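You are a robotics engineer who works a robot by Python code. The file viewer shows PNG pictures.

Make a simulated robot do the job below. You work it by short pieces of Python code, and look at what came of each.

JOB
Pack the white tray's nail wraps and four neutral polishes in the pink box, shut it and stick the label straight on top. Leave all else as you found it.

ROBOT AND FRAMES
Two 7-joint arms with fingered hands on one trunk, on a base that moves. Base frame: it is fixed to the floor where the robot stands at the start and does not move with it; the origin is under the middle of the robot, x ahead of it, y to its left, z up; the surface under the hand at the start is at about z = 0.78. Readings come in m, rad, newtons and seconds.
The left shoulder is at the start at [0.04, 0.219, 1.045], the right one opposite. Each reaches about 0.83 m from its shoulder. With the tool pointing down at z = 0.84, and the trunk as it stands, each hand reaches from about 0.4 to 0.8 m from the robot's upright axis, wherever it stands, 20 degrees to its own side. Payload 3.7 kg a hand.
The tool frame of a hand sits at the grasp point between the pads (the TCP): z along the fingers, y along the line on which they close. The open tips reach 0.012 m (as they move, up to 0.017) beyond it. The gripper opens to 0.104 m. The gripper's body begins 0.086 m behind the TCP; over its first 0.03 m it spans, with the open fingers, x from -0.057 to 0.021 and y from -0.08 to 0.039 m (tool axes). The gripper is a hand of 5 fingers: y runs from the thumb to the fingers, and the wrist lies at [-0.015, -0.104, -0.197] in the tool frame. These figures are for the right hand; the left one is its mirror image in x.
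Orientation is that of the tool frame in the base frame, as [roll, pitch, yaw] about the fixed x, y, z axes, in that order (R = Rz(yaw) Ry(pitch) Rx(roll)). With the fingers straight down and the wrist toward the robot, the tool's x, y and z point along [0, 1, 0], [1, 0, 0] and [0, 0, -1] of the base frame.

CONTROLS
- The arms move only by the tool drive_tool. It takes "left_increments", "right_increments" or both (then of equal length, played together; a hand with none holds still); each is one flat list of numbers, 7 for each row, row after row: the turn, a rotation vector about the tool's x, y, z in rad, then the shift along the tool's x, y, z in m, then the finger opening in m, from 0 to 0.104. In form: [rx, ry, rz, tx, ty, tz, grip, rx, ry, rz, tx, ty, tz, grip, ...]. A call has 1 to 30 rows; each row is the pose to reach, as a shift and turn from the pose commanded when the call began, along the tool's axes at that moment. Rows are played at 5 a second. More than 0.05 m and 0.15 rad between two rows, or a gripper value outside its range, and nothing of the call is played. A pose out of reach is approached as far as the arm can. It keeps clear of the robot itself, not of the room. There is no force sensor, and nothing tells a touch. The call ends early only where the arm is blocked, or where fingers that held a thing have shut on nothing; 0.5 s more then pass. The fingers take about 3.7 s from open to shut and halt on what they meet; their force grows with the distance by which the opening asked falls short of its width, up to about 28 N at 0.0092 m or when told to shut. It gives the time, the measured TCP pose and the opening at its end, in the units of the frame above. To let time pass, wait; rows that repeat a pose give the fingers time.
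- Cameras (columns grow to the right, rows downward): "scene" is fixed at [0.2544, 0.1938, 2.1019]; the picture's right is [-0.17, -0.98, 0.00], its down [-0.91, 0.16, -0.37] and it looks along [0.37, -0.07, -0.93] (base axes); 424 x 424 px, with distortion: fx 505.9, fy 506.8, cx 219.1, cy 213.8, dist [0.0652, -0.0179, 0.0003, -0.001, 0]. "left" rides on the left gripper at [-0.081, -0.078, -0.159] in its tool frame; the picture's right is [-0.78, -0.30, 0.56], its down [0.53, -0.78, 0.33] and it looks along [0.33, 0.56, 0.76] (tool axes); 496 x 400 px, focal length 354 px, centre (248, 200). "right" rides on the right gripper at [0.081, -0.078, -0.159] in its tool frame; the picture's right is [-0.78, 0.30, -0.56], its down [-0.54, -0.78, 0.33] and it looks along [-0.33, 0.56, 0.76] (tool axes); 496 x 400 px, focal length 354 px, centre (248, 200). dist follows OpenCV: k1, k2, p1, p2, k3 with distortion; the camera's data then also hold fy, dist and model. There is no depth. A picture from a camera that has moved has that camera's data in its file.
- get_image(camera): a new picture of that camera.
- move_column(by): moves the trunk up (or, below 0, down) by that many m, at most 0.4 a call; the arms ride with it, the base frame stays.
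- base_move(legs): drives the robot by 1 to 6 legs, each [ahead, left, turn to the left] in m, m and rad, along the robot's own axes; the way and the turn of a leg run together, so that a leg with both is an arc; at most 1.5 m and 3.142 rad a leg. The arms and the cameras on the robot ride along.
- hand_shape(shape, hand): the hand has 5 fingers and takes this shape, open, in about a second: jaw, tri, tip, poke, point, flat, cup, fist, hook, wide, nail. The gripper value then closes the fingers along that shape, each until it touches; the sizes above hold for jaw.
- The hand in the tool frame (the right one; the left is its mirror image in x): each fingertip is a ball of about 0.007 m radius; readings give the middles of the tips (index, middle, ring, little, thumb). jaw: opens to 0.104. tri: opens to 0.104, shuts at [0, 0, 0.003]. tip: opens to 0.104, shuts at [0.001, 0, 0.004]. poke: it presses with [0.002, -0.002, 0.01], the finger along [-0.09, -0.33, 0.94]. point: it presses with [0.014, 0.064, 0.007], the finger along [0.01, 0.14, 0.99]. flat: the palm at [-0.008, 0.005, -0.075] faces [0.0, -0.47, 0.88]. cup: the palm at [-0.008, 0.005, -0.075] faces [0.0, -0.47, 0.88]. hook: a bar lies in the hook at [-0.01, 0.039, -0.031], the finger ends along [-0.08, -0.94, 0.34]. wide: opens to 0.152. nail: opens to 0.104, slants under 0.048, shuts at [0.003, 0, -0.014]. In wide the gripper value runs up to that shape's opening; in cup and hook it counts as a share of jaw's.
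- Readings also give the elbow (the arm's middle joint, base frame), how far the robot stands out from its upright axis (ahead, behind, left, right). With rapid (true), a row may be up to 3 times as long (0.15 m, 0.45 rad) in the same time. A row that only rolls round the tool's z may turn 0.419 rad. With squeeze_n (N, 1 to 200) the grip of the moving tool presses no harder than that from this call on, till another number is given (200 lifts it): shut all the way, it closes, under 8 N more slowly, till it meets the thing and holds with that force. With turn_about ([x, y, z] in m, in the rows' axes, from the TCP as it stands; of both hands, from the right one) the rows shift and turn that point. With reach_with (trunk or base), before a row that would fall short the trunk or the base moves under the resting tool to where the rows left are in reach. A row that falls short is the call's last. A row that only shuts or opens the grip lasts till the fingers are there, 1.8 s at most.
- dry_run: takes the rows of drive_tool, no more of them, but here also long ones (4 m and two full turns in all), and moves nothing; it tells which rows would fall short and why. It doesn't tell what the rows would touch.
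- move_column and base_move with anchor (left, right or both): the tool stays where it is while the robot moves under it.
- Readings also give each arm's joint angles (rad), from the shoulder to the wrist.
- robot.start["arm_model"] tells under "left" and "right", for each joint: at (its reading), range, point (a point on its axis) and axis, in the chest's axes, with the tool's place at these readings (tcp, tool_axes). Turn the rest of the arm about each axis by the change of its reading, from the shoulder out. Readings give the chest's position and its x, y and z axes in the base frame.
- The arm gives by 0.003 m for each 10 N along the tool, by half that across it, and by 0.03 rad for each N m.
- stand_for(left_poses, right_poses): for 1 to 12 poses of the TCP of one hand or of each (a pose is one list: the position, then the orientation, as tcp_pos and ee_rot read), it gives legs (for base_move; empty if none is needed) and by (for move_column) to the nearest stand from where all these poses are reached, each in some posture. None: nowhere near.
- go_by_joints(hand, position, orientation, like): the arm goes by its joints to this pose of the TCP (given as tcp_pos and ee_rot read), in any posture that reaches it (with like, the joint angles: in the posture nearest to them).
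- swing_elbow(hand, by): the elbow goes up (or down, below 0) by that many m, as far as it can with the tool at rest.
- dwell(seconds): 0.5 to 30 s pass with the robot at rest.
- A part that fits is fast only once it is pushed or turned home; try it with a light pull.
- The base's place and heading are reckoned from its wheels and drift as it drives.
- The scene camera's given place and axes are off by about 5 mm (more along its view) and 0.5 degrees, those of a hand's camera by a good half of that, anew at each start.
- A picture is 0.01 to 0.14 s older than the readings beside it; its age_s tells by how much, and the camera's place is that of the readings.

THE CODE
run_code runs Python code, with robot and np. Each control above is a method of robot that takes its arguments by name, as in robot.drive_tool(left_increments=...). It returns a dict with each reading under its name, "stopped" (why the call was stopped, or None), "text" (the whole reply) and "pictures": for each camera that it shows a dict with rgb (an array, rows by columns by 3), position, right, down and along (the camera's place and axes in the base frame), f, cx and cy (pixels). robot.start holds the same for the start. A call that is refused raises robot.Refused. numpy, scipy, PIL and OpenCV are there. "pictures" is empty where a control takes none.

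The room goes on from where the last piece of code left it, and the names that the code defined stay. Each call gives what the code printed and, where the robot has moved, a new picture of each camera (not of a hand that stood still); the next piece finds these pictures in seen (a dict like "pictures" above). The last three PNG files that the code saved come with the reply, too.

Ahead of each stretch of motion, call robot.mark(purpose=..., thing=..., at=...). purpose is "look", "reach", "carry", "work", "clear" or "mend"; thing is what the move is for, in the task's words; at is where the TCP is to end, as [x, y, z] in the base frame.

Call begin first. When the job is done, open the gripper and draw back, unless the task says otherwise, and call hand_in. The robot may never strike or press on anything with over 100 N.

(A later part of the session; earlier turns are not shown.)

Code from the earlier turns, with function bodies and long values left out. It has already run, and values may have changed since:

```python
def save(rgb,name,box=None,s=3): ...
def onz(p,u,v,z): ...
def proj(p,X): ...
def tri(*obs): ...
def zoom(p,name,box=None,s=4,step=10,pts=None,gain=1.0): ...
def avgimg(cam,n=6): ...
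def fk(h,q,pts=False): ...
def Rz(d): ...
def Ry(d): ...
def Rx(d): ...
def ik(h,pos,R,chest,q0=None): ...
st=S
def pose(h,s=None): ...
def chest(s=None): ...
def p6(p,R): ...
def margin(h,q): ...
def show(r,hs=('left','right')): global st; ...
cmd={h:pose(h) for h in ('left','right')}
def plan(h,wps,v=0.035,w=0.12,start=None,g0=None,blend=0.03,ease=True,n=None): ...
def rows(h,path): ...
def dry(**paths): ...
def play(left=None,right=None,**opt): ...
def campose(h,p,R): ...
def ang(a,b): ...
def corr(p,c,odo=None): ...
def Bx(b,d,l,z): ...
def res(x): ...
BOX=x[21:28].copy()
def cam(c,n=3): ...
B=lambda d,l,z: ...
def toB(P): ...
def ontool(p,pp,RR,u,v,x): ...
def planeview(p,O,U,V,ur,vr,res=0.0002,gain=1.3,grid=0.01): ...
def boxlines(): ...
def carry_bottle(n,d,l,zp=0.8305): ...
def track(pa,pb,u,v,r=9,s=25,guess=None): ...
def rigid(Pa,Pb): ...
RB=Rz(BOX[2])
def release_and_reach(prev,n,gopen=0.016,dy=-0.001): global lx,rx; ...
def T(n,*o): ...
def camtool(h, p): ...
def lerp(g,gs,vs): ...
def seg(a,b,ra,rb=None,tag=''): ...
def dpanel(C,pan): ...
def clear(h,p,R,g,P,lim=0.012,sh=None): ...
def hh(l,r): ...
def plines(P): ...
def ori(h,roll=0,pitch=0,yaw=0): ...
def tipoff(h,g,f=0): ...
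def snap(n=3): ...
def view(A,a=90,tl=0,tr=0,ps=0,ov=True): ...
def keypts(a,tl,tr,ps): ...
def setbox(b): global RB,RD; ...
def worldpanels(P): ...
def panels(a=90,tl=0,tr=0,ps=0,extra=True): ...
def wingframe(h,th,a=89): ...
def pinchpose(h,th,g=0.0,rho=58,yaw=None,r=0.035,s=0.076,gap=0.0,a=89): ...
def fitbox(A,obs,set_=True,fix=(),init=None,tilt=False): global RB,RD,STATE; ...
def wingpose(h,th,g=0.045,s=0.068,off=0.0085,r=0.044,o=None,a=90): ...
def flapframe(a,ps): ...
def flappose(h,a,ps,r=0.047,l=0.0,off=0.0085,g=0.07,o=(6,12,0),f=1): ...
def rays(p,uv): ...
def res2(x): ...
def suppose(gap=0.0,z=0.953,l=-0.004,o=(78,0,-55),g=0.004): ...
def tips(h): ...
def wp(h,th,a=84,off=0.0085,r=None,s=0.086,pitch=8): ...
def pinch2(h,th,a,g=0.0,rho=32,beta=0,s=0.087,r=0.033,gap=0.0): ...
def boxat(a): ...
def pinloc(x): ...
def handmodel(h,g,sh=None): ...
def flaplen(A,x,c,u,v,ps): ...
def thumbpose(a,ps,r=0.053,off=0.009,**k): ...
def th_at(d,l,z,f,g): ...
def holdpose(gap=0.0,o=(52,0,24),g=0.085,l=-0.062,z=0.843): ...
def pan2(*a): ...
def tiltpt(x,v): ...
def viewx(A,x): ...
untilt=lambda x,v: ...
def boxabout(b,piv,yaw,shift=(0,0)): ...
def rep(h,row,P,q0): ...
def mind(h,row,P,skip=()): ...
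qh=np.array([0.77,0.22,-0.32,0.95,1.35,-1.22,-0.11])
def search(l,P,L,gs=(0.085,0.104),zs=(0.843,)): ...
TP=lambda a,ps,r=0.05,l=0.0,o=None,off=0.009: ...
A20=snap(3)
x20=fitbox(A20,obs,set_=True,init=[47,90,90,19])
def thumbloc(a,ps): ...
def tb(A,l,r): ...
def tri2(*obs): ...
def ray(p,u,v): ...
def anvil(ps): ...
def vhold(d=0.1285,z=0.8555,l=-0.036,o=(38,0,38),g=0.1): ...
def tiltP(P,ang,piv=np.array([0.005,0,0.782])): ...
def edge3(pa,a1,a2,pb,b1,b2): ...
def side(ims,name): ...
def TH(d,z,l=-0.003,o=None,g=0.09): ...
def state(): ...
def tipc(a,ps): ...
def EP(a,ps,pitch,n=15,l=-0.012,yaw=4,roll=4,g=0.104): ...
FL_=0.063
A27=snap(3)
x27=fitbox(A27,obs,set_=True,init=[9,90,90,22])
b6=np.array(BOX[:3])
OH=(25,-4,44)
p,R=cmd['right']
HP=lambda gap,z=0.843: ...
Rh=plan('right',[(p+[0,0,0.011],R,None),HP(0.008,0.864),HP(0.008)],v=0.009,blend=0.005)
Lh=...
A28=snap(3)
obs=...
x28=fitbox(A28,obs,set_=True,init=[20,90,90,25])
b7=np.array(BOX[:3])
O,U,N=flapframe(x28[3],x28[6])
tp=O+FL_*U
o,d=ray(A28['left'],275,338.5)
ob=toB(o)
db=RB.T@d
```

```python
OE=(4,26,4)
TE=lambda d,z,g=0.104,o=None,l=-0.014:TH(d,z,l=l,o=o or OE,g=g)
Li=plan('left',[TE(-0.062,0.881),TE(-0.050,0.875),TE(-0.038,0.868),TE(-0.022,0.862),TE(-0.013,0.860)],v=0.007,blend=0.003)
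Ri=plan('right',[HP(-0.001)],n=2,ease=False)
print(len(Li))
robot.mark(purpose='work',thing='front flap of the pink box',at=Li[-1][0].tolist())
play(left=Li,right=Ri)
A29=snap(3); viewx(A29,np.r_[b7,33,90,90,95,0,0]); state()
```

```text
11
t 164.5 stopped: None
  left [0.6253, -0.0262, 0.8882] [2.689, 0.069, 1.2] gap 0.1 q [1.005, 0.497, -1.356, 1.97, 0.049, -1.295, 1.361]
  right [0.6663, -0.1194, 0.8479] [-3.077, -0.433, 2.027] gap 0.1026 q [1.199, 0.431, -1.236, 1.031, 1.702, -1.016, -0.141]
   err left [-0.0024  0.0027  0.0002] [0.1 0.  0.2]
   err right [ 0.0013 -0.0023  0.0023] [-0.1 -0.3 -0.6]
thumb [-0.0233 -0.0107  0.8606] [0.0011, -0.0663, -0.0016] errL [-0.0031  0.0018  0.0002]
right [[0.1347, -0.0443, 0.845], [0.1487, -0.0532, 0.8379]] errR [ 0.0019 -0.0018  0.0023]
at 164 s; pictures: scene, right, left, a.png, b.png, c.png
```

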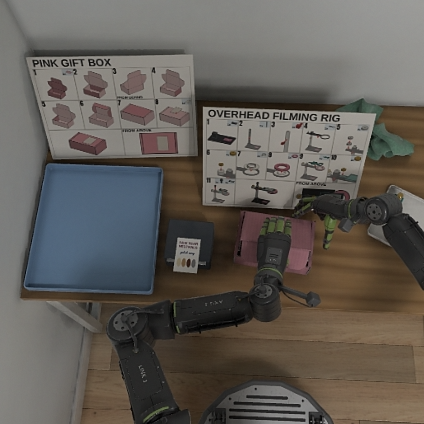

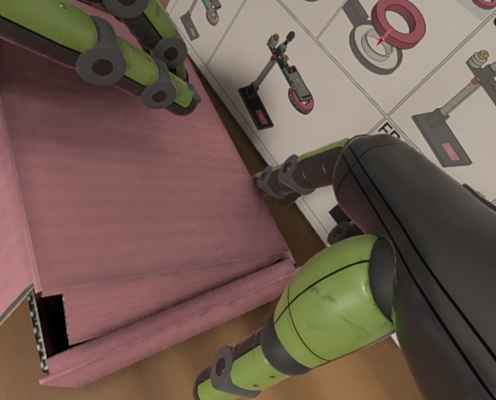

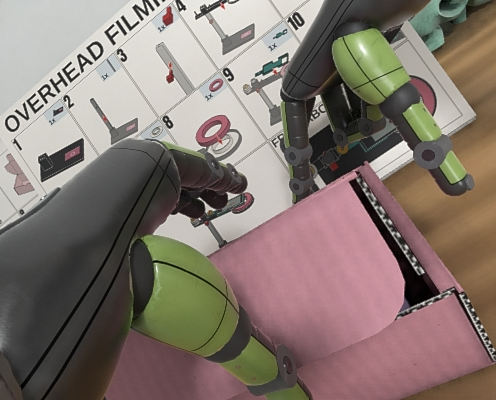

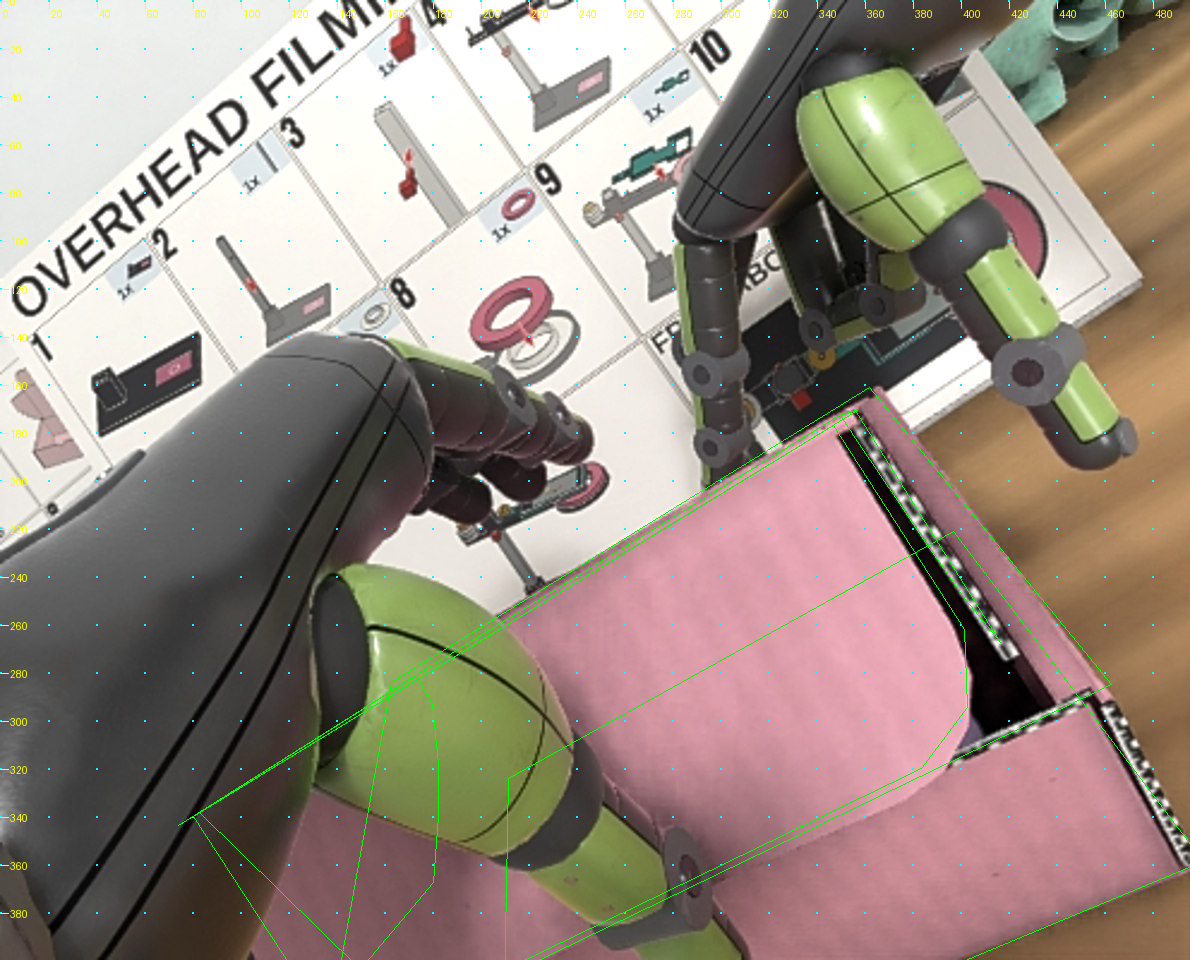

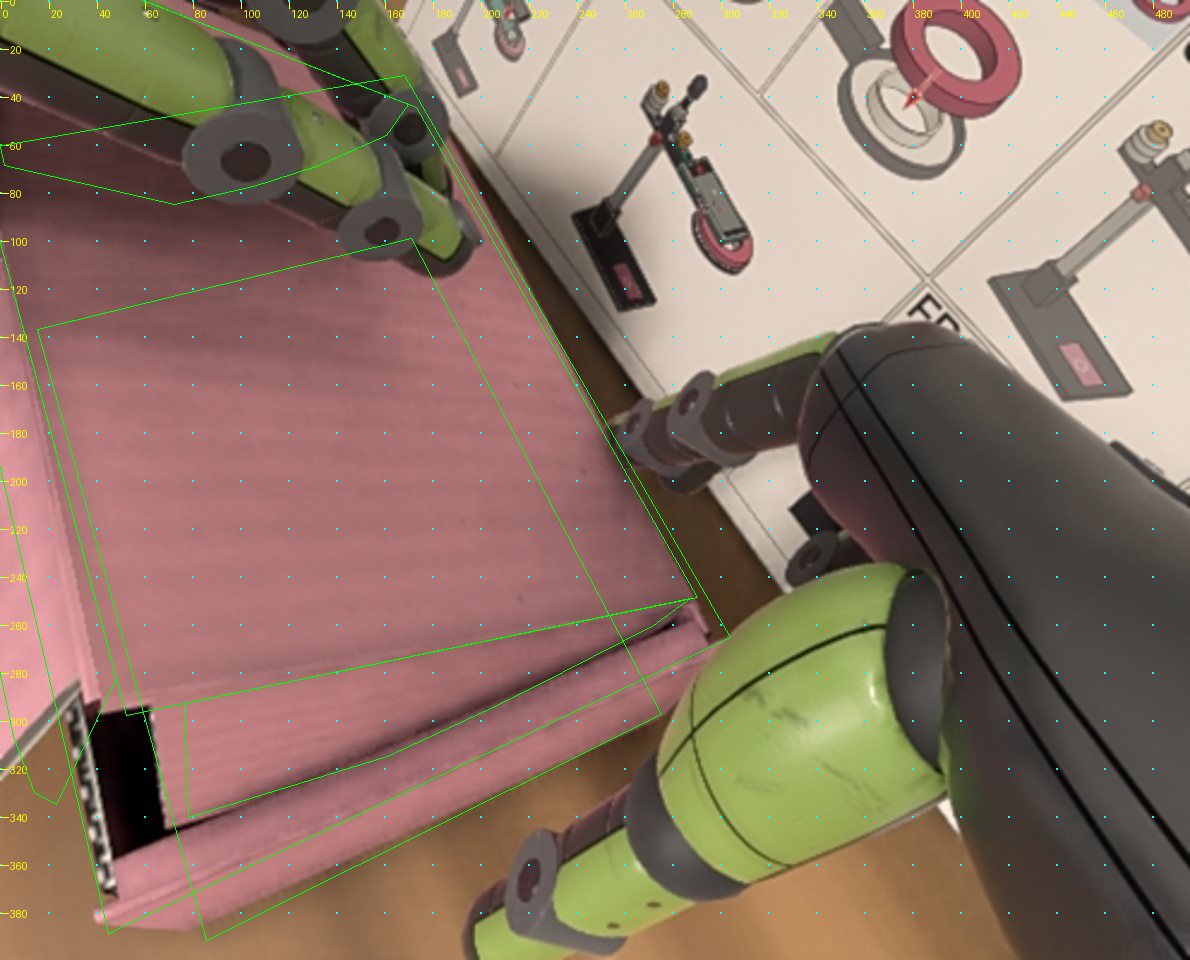

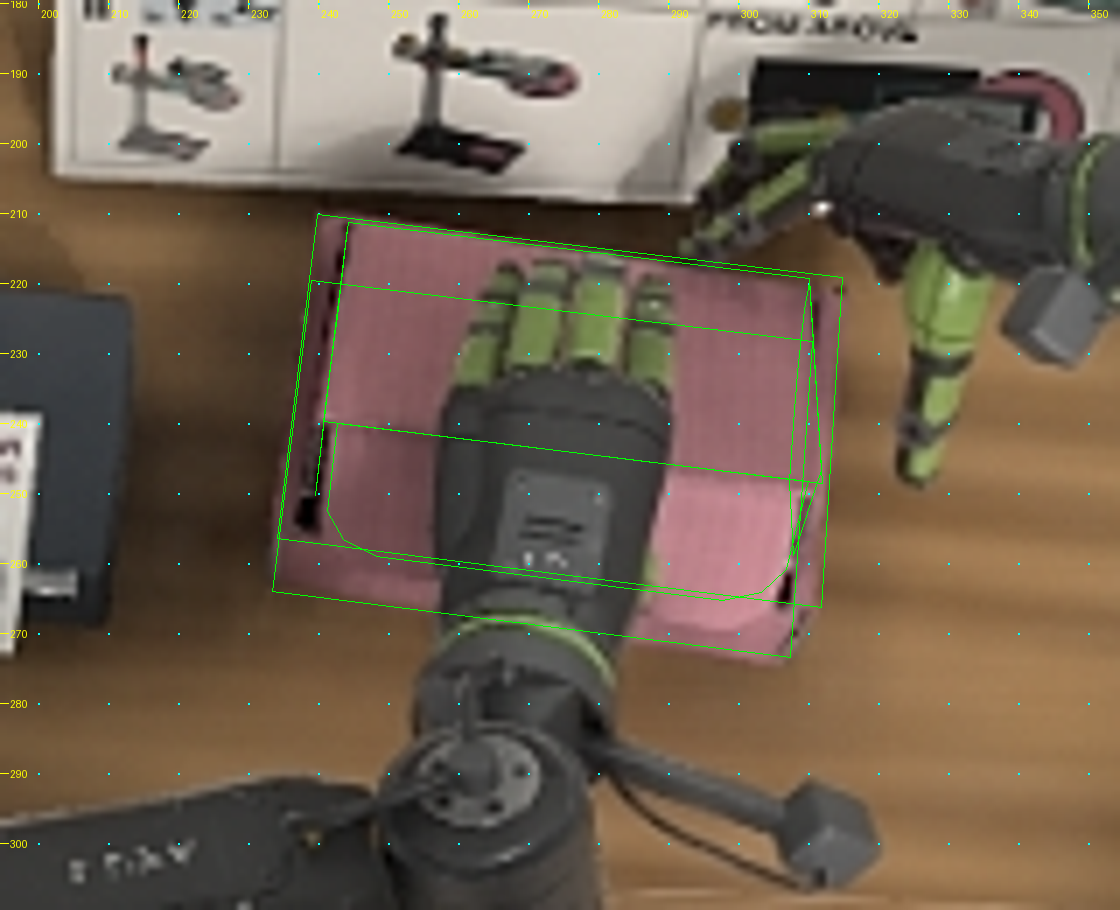

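```python
for n,l,r in [('FtR',(465,292),(40,381)),('froot',(349,181),(33,284)),('lidR',(357,174),(41,295)),('wtop',(422,272),(69,344))]:
    X,e=tri((A29['left'],*l),(A29['right'],*r)); print(n,toB(X),e)
obs=[('l','BtR',367,161),('l','FtR',465,292),('l','lidR',357,174),('l','ftopL-ftopR',302,366),('l','ftopL-ftopR',375,335),('l','FbL-FbR',410,396),
('r','FtR',40,381),('r','FbR',80,387),('r','lidR',41,295),('r','BtL-BtR',288,251),('s','ftopL-ftopR',295,268.5)]
x29=fitbox(A29,obs,set_=False,init=[32,90,90,82])
zoom(A29['left'],'a.png',(200,150,496,400),4,10)
```

```text
FtR [-0.002  -0.0976  0.8504] [0.0016, 0.0016]
froot [ 0.0212 -0.0824  0.9173] [0.0005, 0.0005]
lidR [ 0.0224 -0.0867  0.9174] [0.0005, 0.0005]
wtop [ 0.0133 -0.0883  0.8554] [0.0005, 0.0005]
fit [  0.597    0.0002 -19.6834  32.2875  90.      90.      70.5173  -0.0001
  -0.    ] res [-0.9 -0.2 -2.7  0.1 -0.5  1.7  0.6  0.9 -0.1 -0.4  1.5  0.3  0.6 -0.5
  0.9  2.1 -0.9]
at 164 s; pictures: a.png
```

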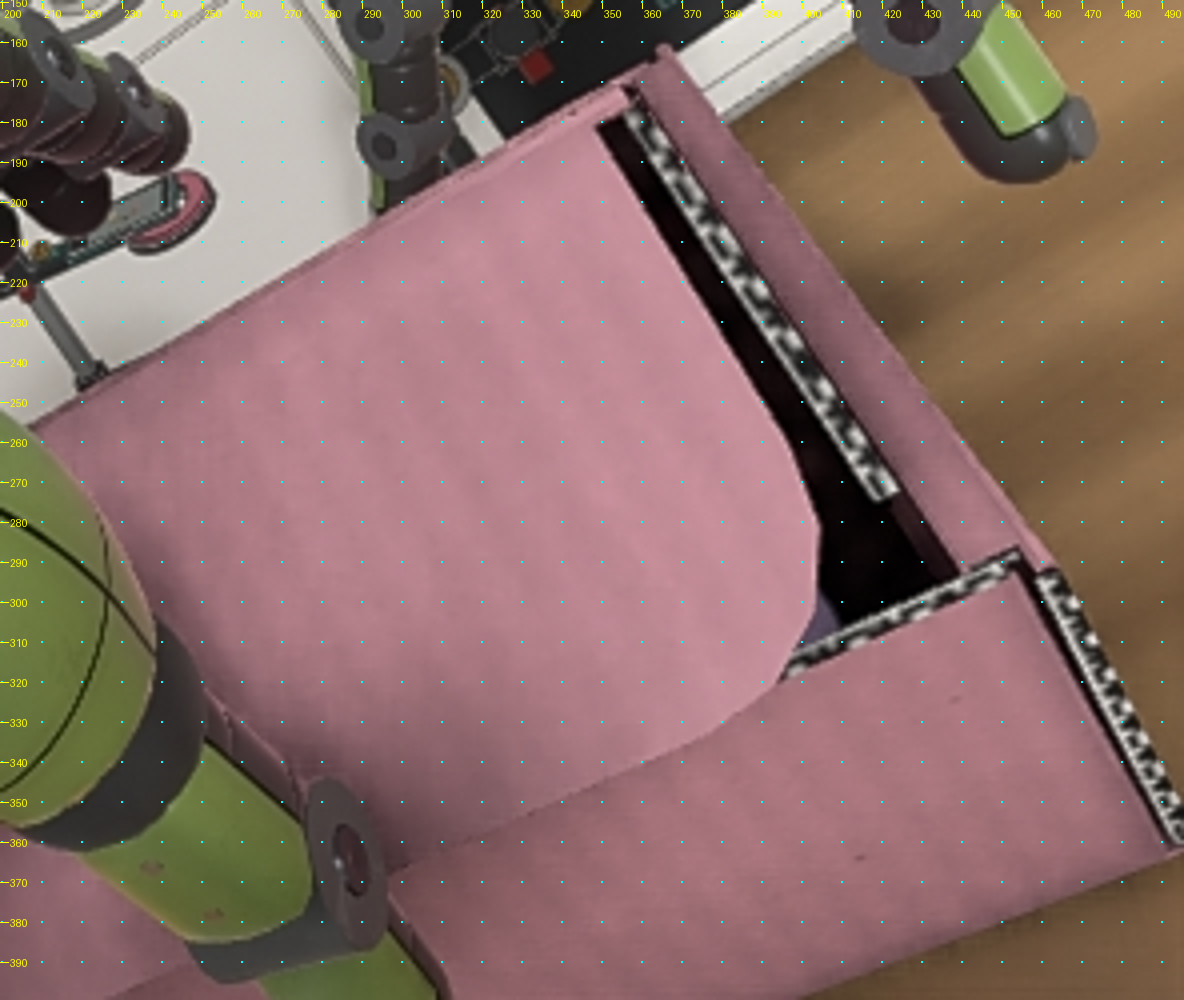

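```python
Lj=plan('left',[TE(0.016,0.8585,o=(4,30,4),l=-0.021)],v=0.006,w=0.03)
RH=(*pose('right'),0.104)
print(len(Lj),hh(Lj[-1],RH),clear('left',*Lj[-1],pan2(41,90,90,108),0.015))
robot.mark(purpose='work',thing='front flap of the pink box',at=Lj[-1][0].tolist())
play(left=Lj)
A30=snap(3); viewx(A30,np.r_[b7,40,90,90,107,0,0]); state()
```

```text
6 (34, 'f0t', 'f0p') flap/tht:-9.7 flap/thm:-7.3 flap/thenar:2.2 front/tht:5.1 lid/thenar:10.4 flap/palm:13.4 lid/palm:13.4
t 166.0 stopped: None
  left [0.65, -0.0419, 0.8894] [2.625, 0.067, 1.196] gap 0.1 q [1.016, 0.459, -1.37, 1.876, -0.023, -1.223, 1.388]
   err left [-0.0015  0.0014 -0.0008] [ 0.3  0.3 -0.1]
thumb [ 0.0046 -0.0172  0.8578] [0.0021, -0.0684, -0.0026] errL [-0.0018  0.0009 -0.0008]
right [[0.1395, -0.0406, 0.8454], [0.1487, -0.0511, 0.8367]] errR [0.002  0.0002 0.0012]
at 166 s; pictures: scene, left, a.png, b.png, c.png
```

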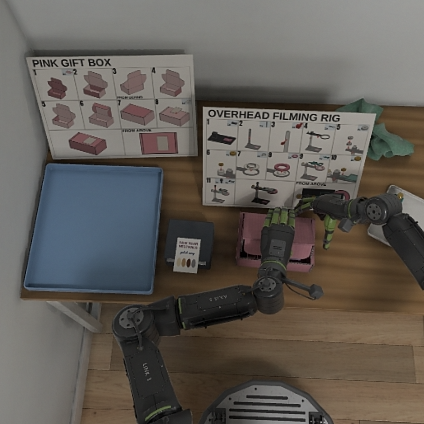

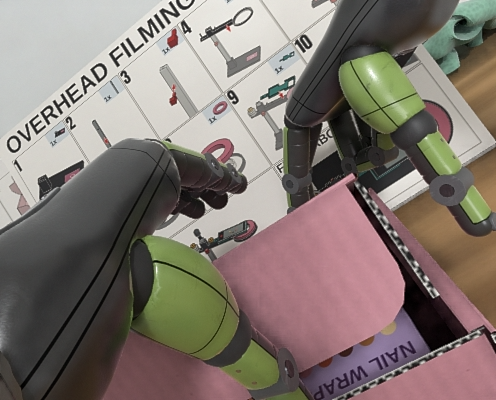

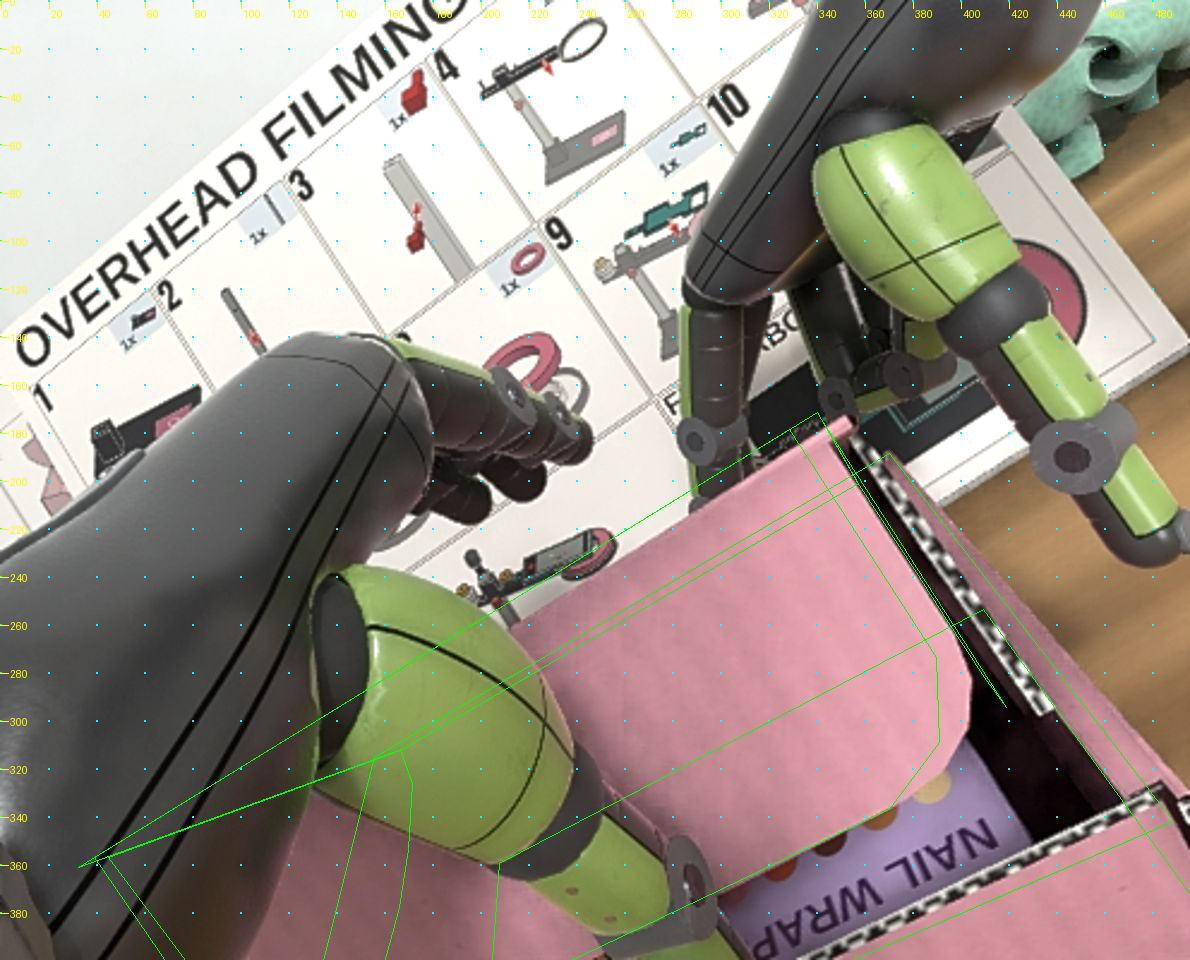

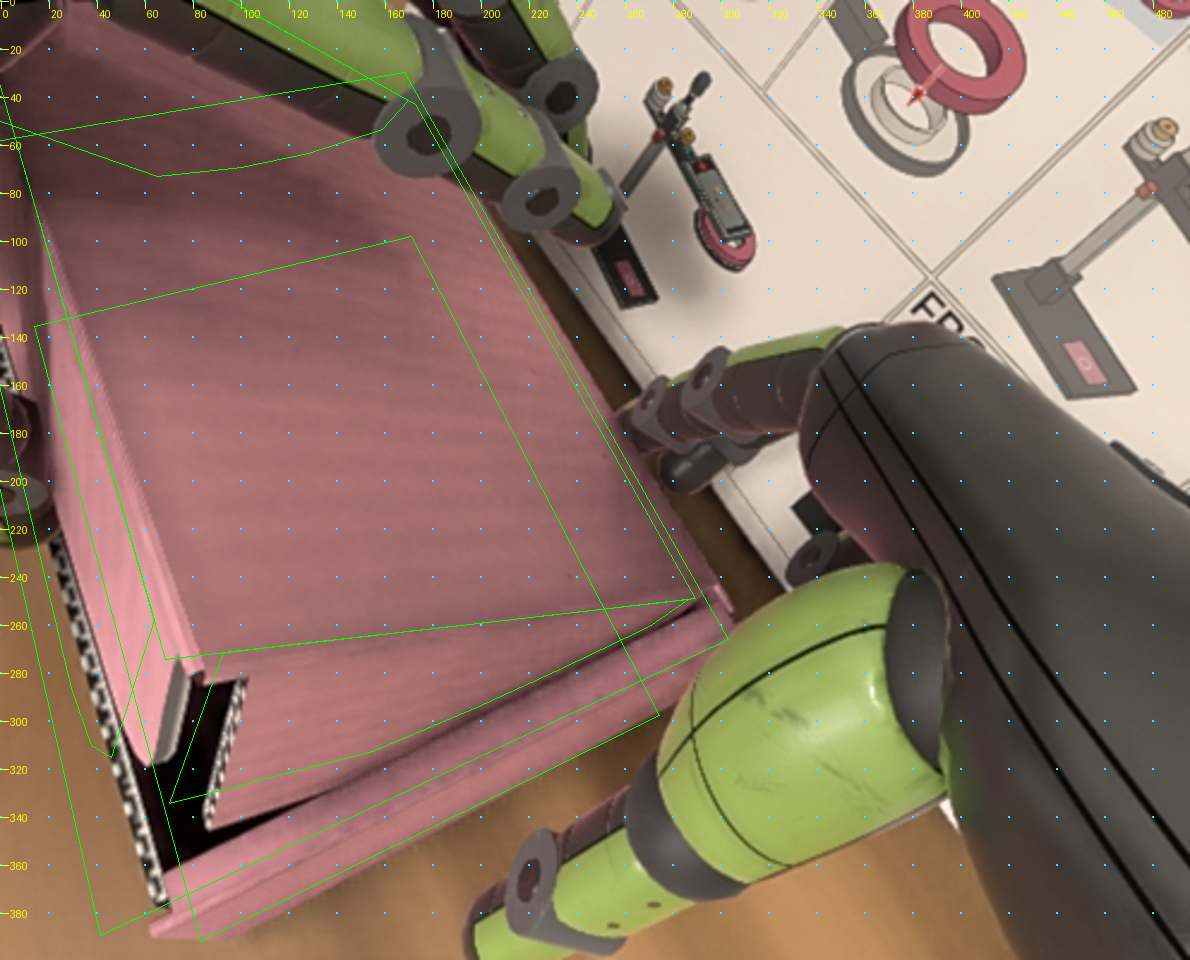

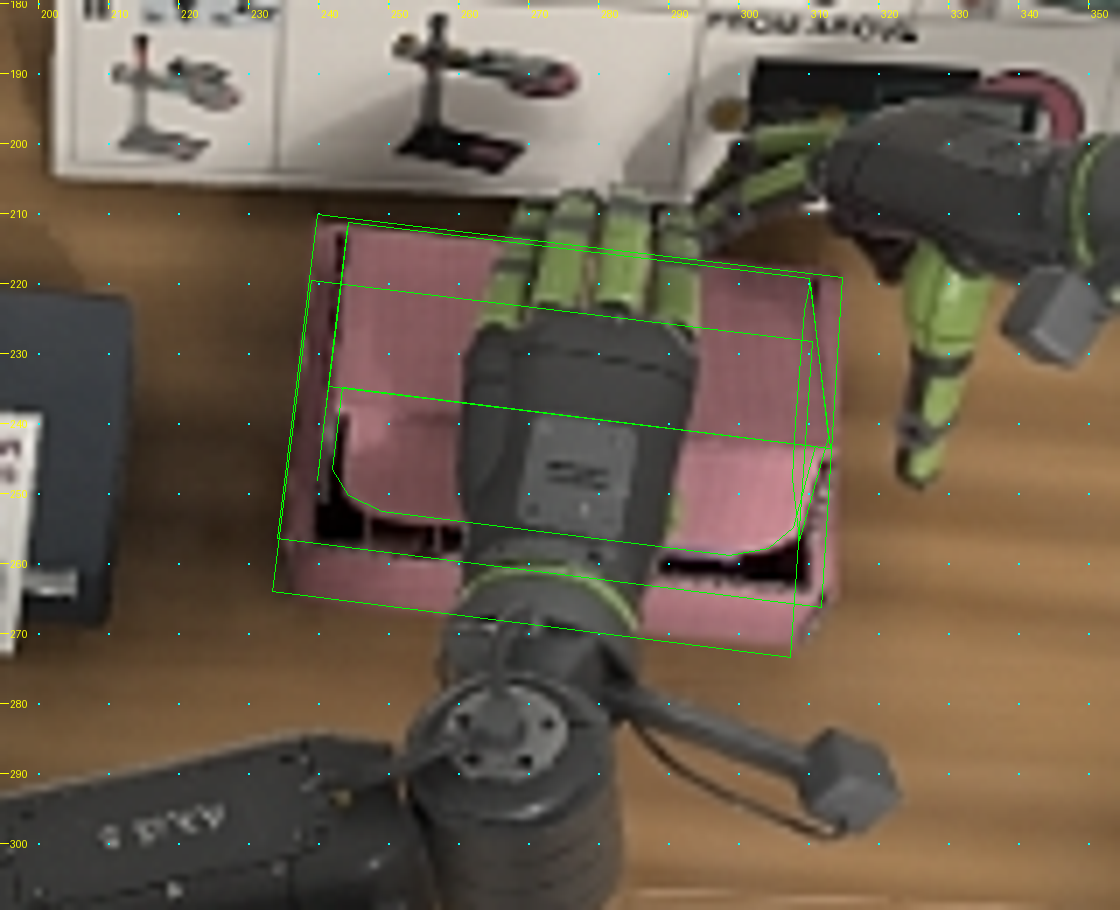

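```python
obs=[('l','BtR',371,188),('l','FtR',492,332),('l','lidR',354,176),('l','FiL-FiR',336,397),('l','FiL-FiR',478,327),
('r','FtR',63,388),('r','FbR',100,391),('r','lidR',85,283),('r','BtL-BtR',304,253),('r','BtL-BtR',215,108),('r','FiL-FiR',27,227),('r','FiL-FiR',66,361)]
x30=fitbox(A30,obs,set_=True,init=[39,90,90,107]); b8=np.array(BOX[:3])
for n,l,r in [('FtR',(492,332),(63,388)),('froot',(345.5,182),(75,272)),('lidR',(354,176),(85,283)),('wtop',(435,296),(87,344)),('wall in',(483,326),(70,376))]:
    X,e=tri((A30['left'],*l),(A30['right'],*r)); print(n,toB(X),e)
print(toB(edge3(A30['left'],(300,373),(374,335),A30['right'],(24,212),(48,297))))
state()
zoom(A30['right'],'a.png',(0,130,200,400),4,10,gain=1.4);zoom(A30['left'],'b.png',(230,160,496,400),4,10)
```

```text
fit [  0.5962  -0.0063 -15.5382  37.1     90.      90.     107.      -0.0009
  -0.    ] res [-2.4 -1.4 -2.2 -3.1 -1.9 -0.8  5.4  5.2 -0.9  1.  -1.8  0.5 -2.2  1.
  1.6  0.8 -1.2 -0.7]
FtR [-0.0003 -0.0997  0.8471] [0.0007, 0.0007]
froot [ 0.0287 -0.0842  0.9238] [0.0008, 0.0008]
lidR [ 0.0301 -0.0882  0.9232] [0.0008, 0.0008]
wtop [ 0.0157 -0.0899  0.8602] [0.0005, 0.0005]
wall in [ 0.0033 -0.0975  0.8479] [0.0016, 0.0016]
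[[ 0.0087 -0.0204  0.8645]
 [ 0.0082 -0.065   0.8652]]
thumb [ 0.0009 -0.0137  0.8578] [0.0021, -0.0684, -0.0026] errL [-0.0018  0.0009 -0.0008]
right [[0.135, -0.0415, 0.8454], [0.1438, -0.0523, 0.8367]] errR [0.002  0.0001 0.0012]
at 166 s; pictures: a.png, b.png
```

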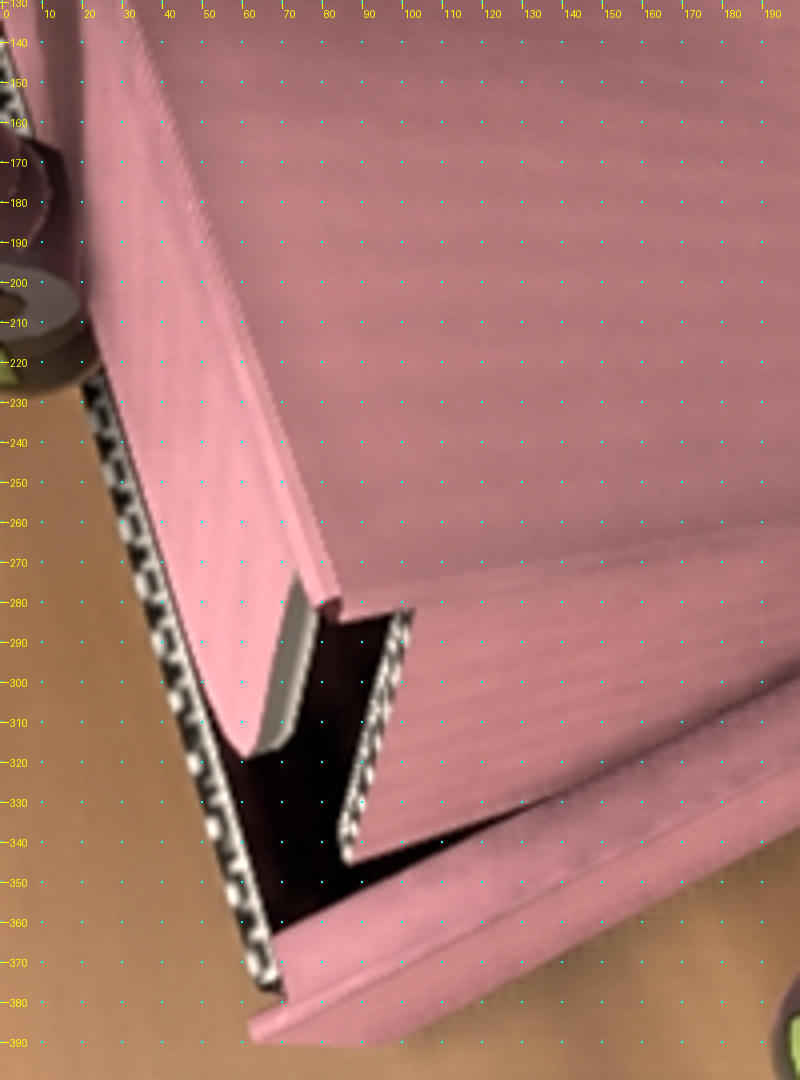

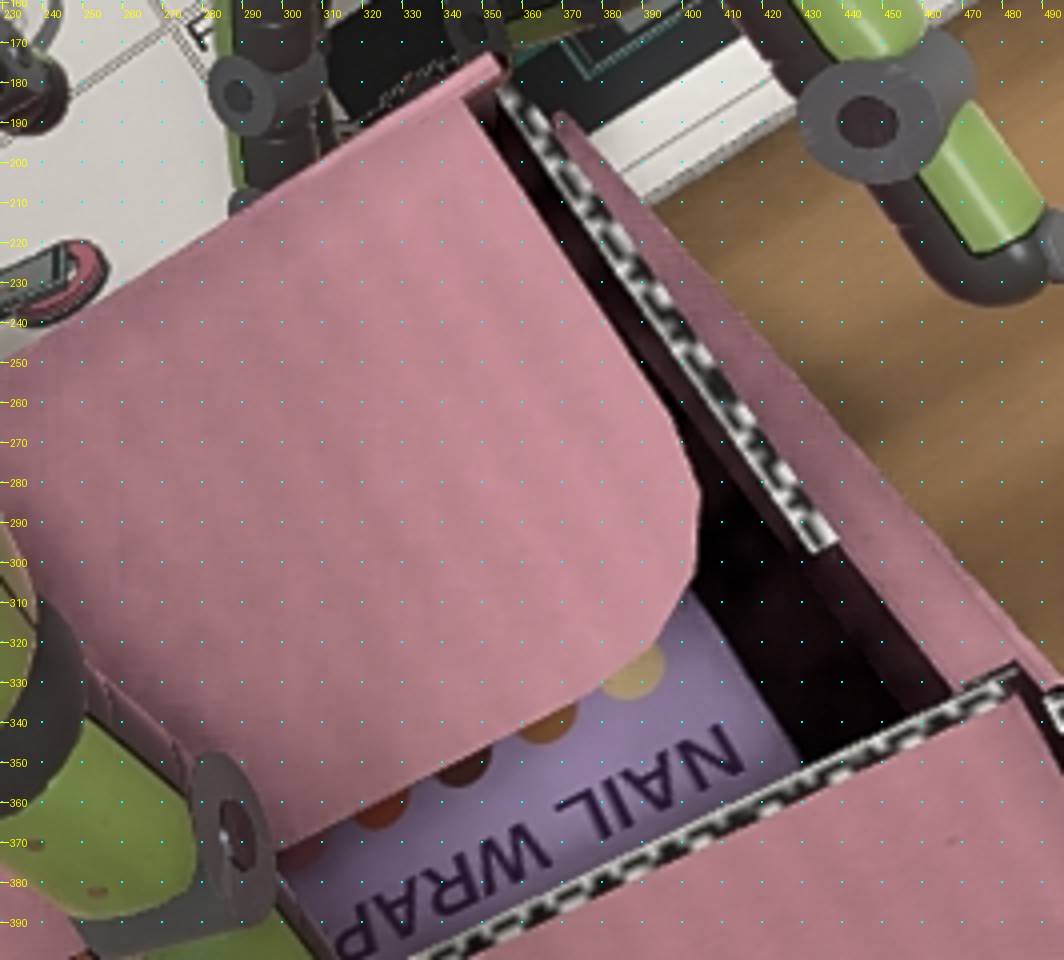

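```python
setbox(x20); print('A20 wraps',toB(np.array([onz(A20['right'],u,v,0.80) for u,v in [(237.5,357),(229,398),(202,366),(194.5,342)]])))
setbox(b8); print('A30 dot',toB(onz(A30['left'],387.5,326.5,0.80)),toB(onz(A30['left'],430,351,0.80)))
def LP(a,s,l=-0.048,off=0.0075,o=None,g=0.104):
    A_=np.radians(a); R=ori('right',*(o or (25,-4,42)))
    return B(0.129-s*np.cos(A_)+off*np.sin(A_),l,0.8495+s*np.sin(A_)+off*np.cos(A_))-R@tipoff('right',g,0),R,g
print('cmd idx',toB(cmd['right'][0]+cmd['right'][1]@tipoff('right',0.104,0)))
Rk=plan('right',[LP(37,0.0,l=-0.043,off=0.0055),LP(37,0.078,off=0.0045)],v=0.011,blend=0.004)
Rl=[LP(a,0.079,off=0.0045) for a in (35.5,33,30.5,28,25.5,23,21.5,21)]
LH=(*pose('left'),0.104); q=np.array(st['right_joint angles'])
for row in Rk+Rl:
    q,e=ik('right',row[0],row[1],chest(),q); print(toB(row[0]+row[1]@tipoff('right',0.104,0)),round(e,4),hh(LH,row),clear('right',*row,pan2(37,90,90,107),0.008))
```

```text
A20 wraps [[ 0.0422 -0.0738  0.8   ]
 [ 0.0414 -0.0448  0.8   ]
 [ 0.0726 -0.0591  0.8   ]
 [ 0.0862 -0.0745  0.8   ]]
A30 dot [ 0.0603 -0.0607  0.8   ] [ 0.0343 -0.0748  0.8   ]
cmd idx [ 0.132  -0.0408  0.843 ]
[ 0.1321 -0.0419  0.8485] 0.0 (32, 'f0t', 'f0p') back/f0t:-5.4 lid/f0t:-5.2 back/f0m:3.7 back/f2c:4.2 sr/f2c:4.2 back/f1t:5.6 lid/f0m:6.5
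[ 0.1286 -0.0433  0.8566] 0.0 (27, 'f0t', 'f0p') back/f0t:-4.9 lid/f0t:-3.1 back/f1t:2 lid/f1t:2
[ 0.1204 -0.0439  0.8626] 0.0 (22, 'f0t', 'f0p') back/f1t:-5.4 lid/f0t:-3.2 lid/f1t:-2.7 back/f0t:4.4
[ 0.1123 -0.0446  0.8686] 0.0 (17, 'f0t', 'f0p') lid/f0t:-3.3 lid/f1t:-2.8 back/f1t:1.4
[ 0.1041 -0.0452  0.8746] 0.0 (15, 'f0t', 'f0m') lid/f0t:-3.4 lid/f1t:-3
[ 0.0959 -0.0459  0.8806] 0.0 (15, 'f0t', 'f0m') lid/f0t:-3.6 lid/f1t:-3.1
[ 0.0878 -0.0465  0.8866] 0.0 (18, 'f0t', 'f0m') lid/f0t:-3.7 lid/f1t:-3.2
[ 0.0796 -0.0472  0.8925] 0.0 (20, 'f0m', 'f0p') lid/f0t:-3.8 lid/f1t:-3.3
[ 0.0727 -0.0477  0.8976] 0.0 (21, 'f0p', 'f0p') lid/f0t:-3.9 lid/f1t:-3.5
[ 0.0694 -0.048   0.9   ] 0.0 (21, 'f0p', 'f0p') lid/f0t:-4 lid/f1t:-3.5
[ 0.0673 -0.048   0.899 ] 0.0 (21, 'f0p', 'f0p') lid/f0t:-6.1 lid/f1t:-5.6 lid/f0m:7.8
[ 0.0652 -0.048   0.8963] 0.0 (23, 'f0p', 'f0p') lid/f1t:-8 lid/f0t:-7.5 lid/f0m:4.4 lid/f1m:6.2
[ 0.0632 -0.048   0.8935] 0.0 (25, 'f0p', 'f0p') lid/f1t:-8.5 lid/f0t:-7.7 lid/f0m:0.9 lid/f1m:2.7
[ 0.0614 -0.048   0.8906] 0.0 (27, 'f0p', 'f0p') lid/f1t:-8.2 lid/f0t:-7.9 lid/f0m:-2.5 lid/f1m:-0.7
[ 0.0596 -0.048   0.8876] 0.0 (29, 'f0p', 'f0p') lid/f0t:-8.1 lid/f1t:-7.7 lid/f0m:-6 lid/f1m:-4.1
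[ 0.058  -0.048   0.8845] 0.0 (31, 'f0p', 'f0p') lid/f0m:-8.6 lid/f0t:-8.3 lid/f1m:-7.5 lid/f1t:-7.2 lid/f0p:6.7
[ 0.0571 -0.048   0.8826] 0.0 (33, 'f0p', 'f0p') lid/f1m:-8.4 lid/f0m:-8.2 lid/f1t:-8.1 lid/f0t:-6.3 lid/f0p:4.7 lid/f1p:7.9
[ 0.0569 -0.048   0.882 ] 0.0 (33, 'f0p', 'f0p') lid/f0m:-8.9 lid/f1m:-7.8 lid/f1t:-7.5 lid/f0t:-5.6 lid/f0p:4 lid/f1p:7.2
at 166 s; pictures: none, as the robot has not moved
```

```python
Rr=ori('right',25,-4,42)
IP=lambda d,z,l:(B(d,l,z)-Rr@tipoff('right',0.104,0),Rr,0.104)
Rk=plan('right',[IP(0.131,0.859,-0.042),LP(37,0.017,l=-0.043,off=0.007),LP(37,0.078,off=0.006)],v=0.009,blend=0.004)
for row in Rk[:5]: print(toB(row[0]+row[1]@tipoff('right',0.104,0)),toB(row[0]+row[1]@tipoff('right',0.104,1)))
robot.mark(purpose='reach',thing='lid of the pink box',at=Rk[-1][0].tolist())
play(right=Rk)
A31=snap(3); viewx(A31,np.r_[b8,37,90,90,108,0,0]); state()
```

```text
[ 0.1317 -0.0411  0.8476] [ 0.1426 -0.0532  0.84  ]
[ 0.1312 -0.0418  0.8559] [ 0.1421 -0.0539  0.8483]
[ 0.1264 -0.0424  0.8615] [ 0.1373 -0.0545  0.8539]
[ 0.1192 -0.0431  0.8657] [ 0.1301 -0.0552  0.8581]
[ 0.1124 -0.0437  0.8706] [ 0.1234 -0.0559  0.863 ]
t 168.9 stopped: None
  right [0.6055, -0.1067, 0.9059] [-3.081, -0.436, 2.034] gap 0.1023 q [1.251, 0.641, -1.265, 1.477, 1.648, -1.021, 0.161]
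   err right [0.0019 0.0008 0.002 ] [ 0.2 -0.4 -0.1]
thumb [ 0.0009 -0.0153  0.8577] [0.001, -0.0681, -0.0024] errL [-0.0021  0.0005 -0.0009]
right [[0.0659, -0.0536, 0.9026], [0.0816, -0.0581, 0.8961]] errR [0.0016 0.0013 0.002 ]
at 169 s; pictures: scene, right, a.png, b.png, c.png
```

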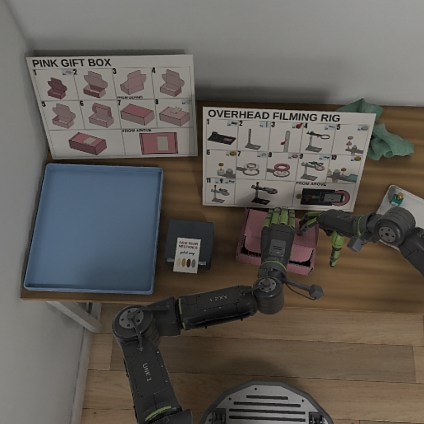

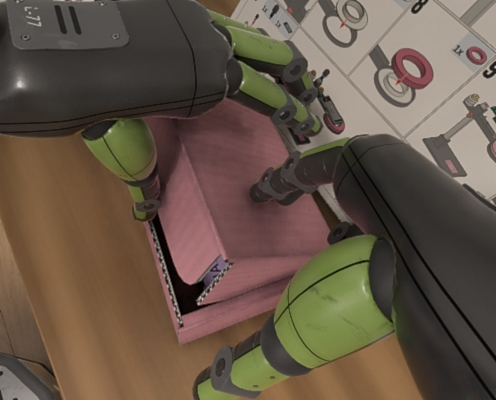

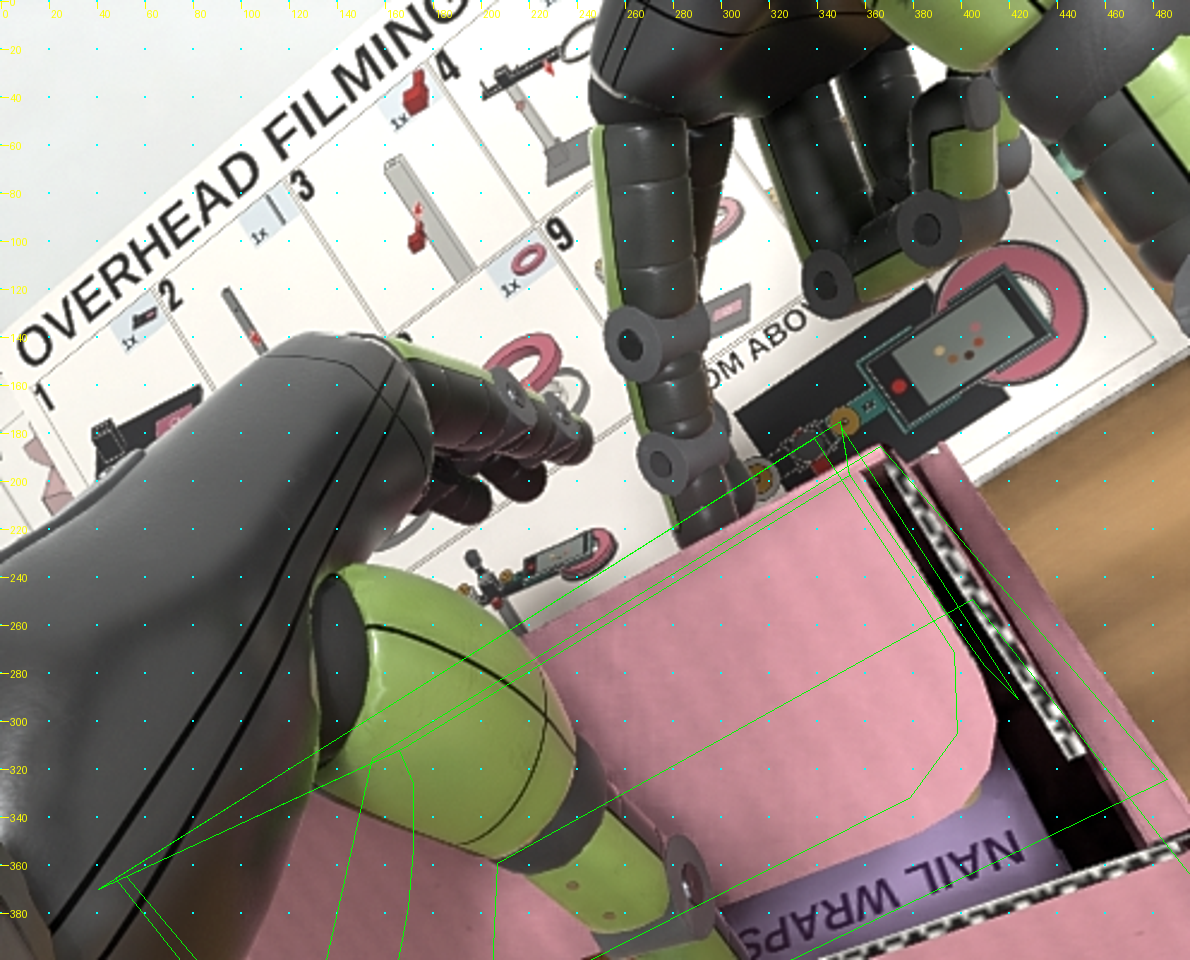

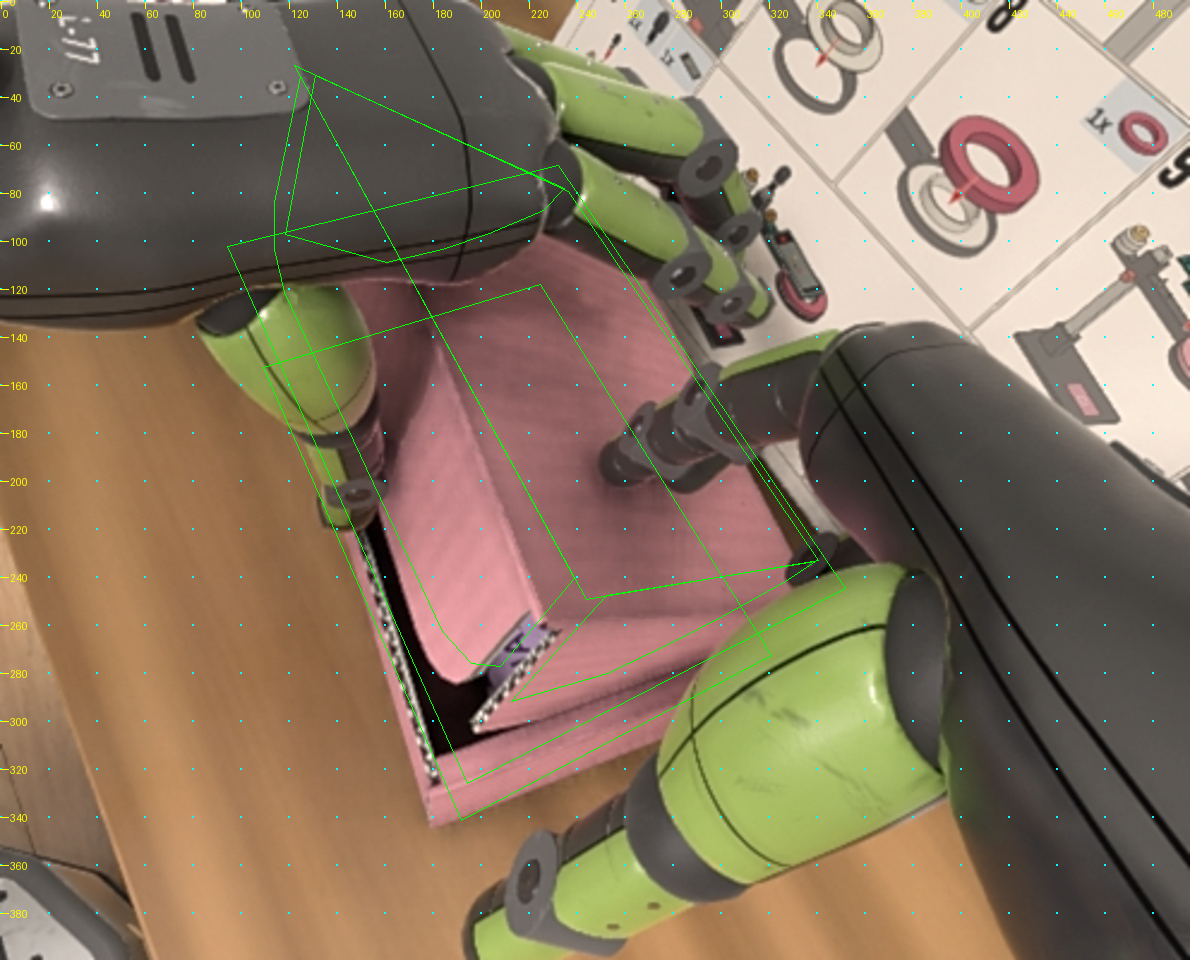

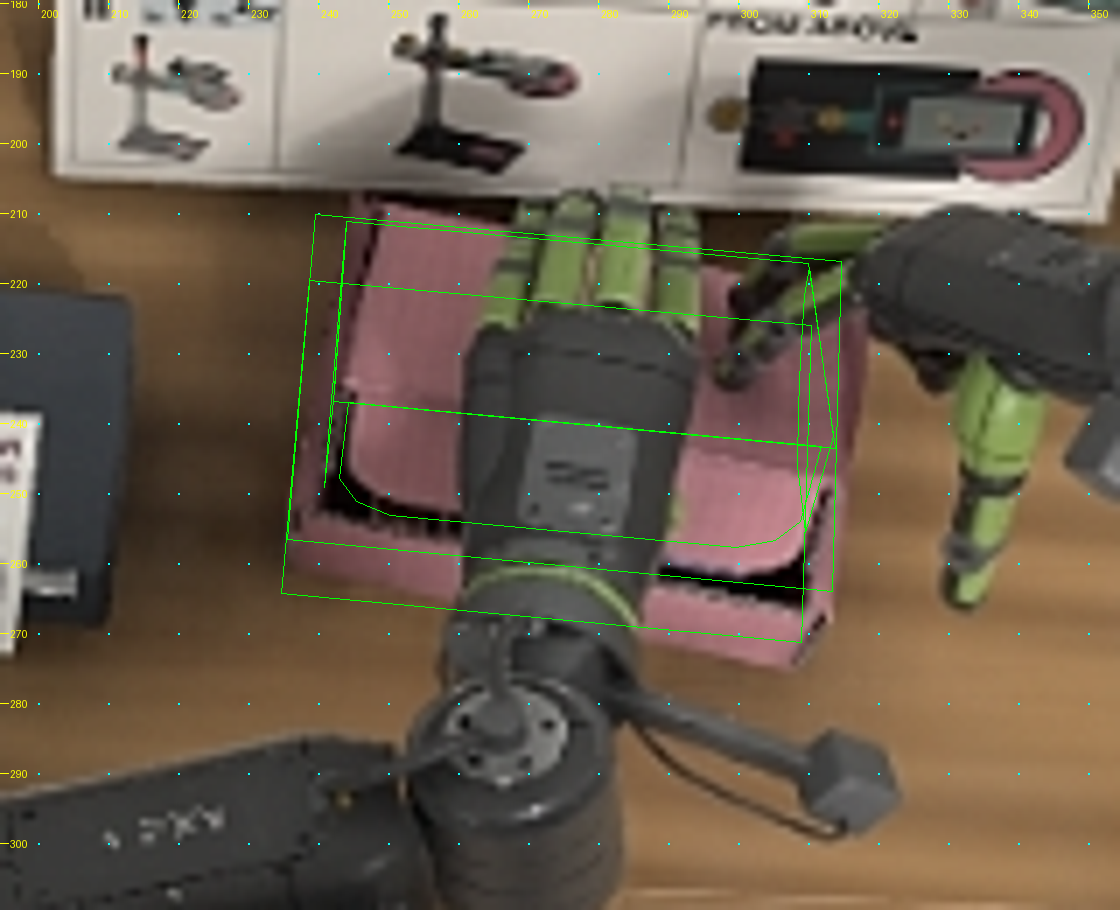

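```python
obs=[('l','BtR',393,183),('l','lidR',368,187),('l','FiL-FiR',338,398),('l','FiL-FiR',490,347),
('r','FtR',179,344),('r','lidR',227,261),('r','BtL-BtR',325,225),('r','BtL-BtR',278,140),('r','FiL-FiR',152,222),('r','FiL-FiR',181,315),('s','FbL-FbR',240,261.5),('s','FbL-FbR',305,274.5)]
x31=fitbox(A31,obs,set_=True,init=[36,90,90,107]); b9=np.array(BOX[:3])
print(toB(edge3(A31['left'],(302,377),(385,346),A31['right'],(159,215),(175,264))))
print(toB(edge3(A31['left'],(338,398),(490,347),A31['right'],(152,222),(181,315))))
X,e=tri((A31['left'],368,187),(A31['right'],227,261)); print(toB(X),e)
state(); print('cmd idx',toB(cmd['right'][0]+cmd['right'][1]@tipoff('right',0.104,0)))
```

```text
fit [  0.5945  -0.0063 -21.7169  36.7777  90.      90.     107.      -0.0003
  -0.    ] res [-0.8 -0.3  0.1 -1.7  0.8  1.7 -1.7 -4.2 -1.4  1.9  0.5  1.2 -1.6 -1.8
 -0.5 -0.6]
[[ 0.0119 -0.0222  0.8624]
 [ 0.0121 -0.0593  0.8618]]
[[ 0.0069 -0.0189  0.8477]
 [ 0.007  -0.0884  0.8463]]
[ 0.0311 -0.0867  0.922 ] [0.0007, 0.0007]
thumb [ 0.0041 -0.0144  0.8577] [0.001, -0.0681, -0.0024] errL [-0.0021  0.0003 -0.0009]
right [[0.0729, -0.0455, 0.9026], [0.089, -0.0484, 0.8961]] errR [0.0015 0.0014 0.002 ]
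cmd idx [ 0.0767 -0.0395  0.9012]
at 169 s; pictures: none, as the robot has not moved
```

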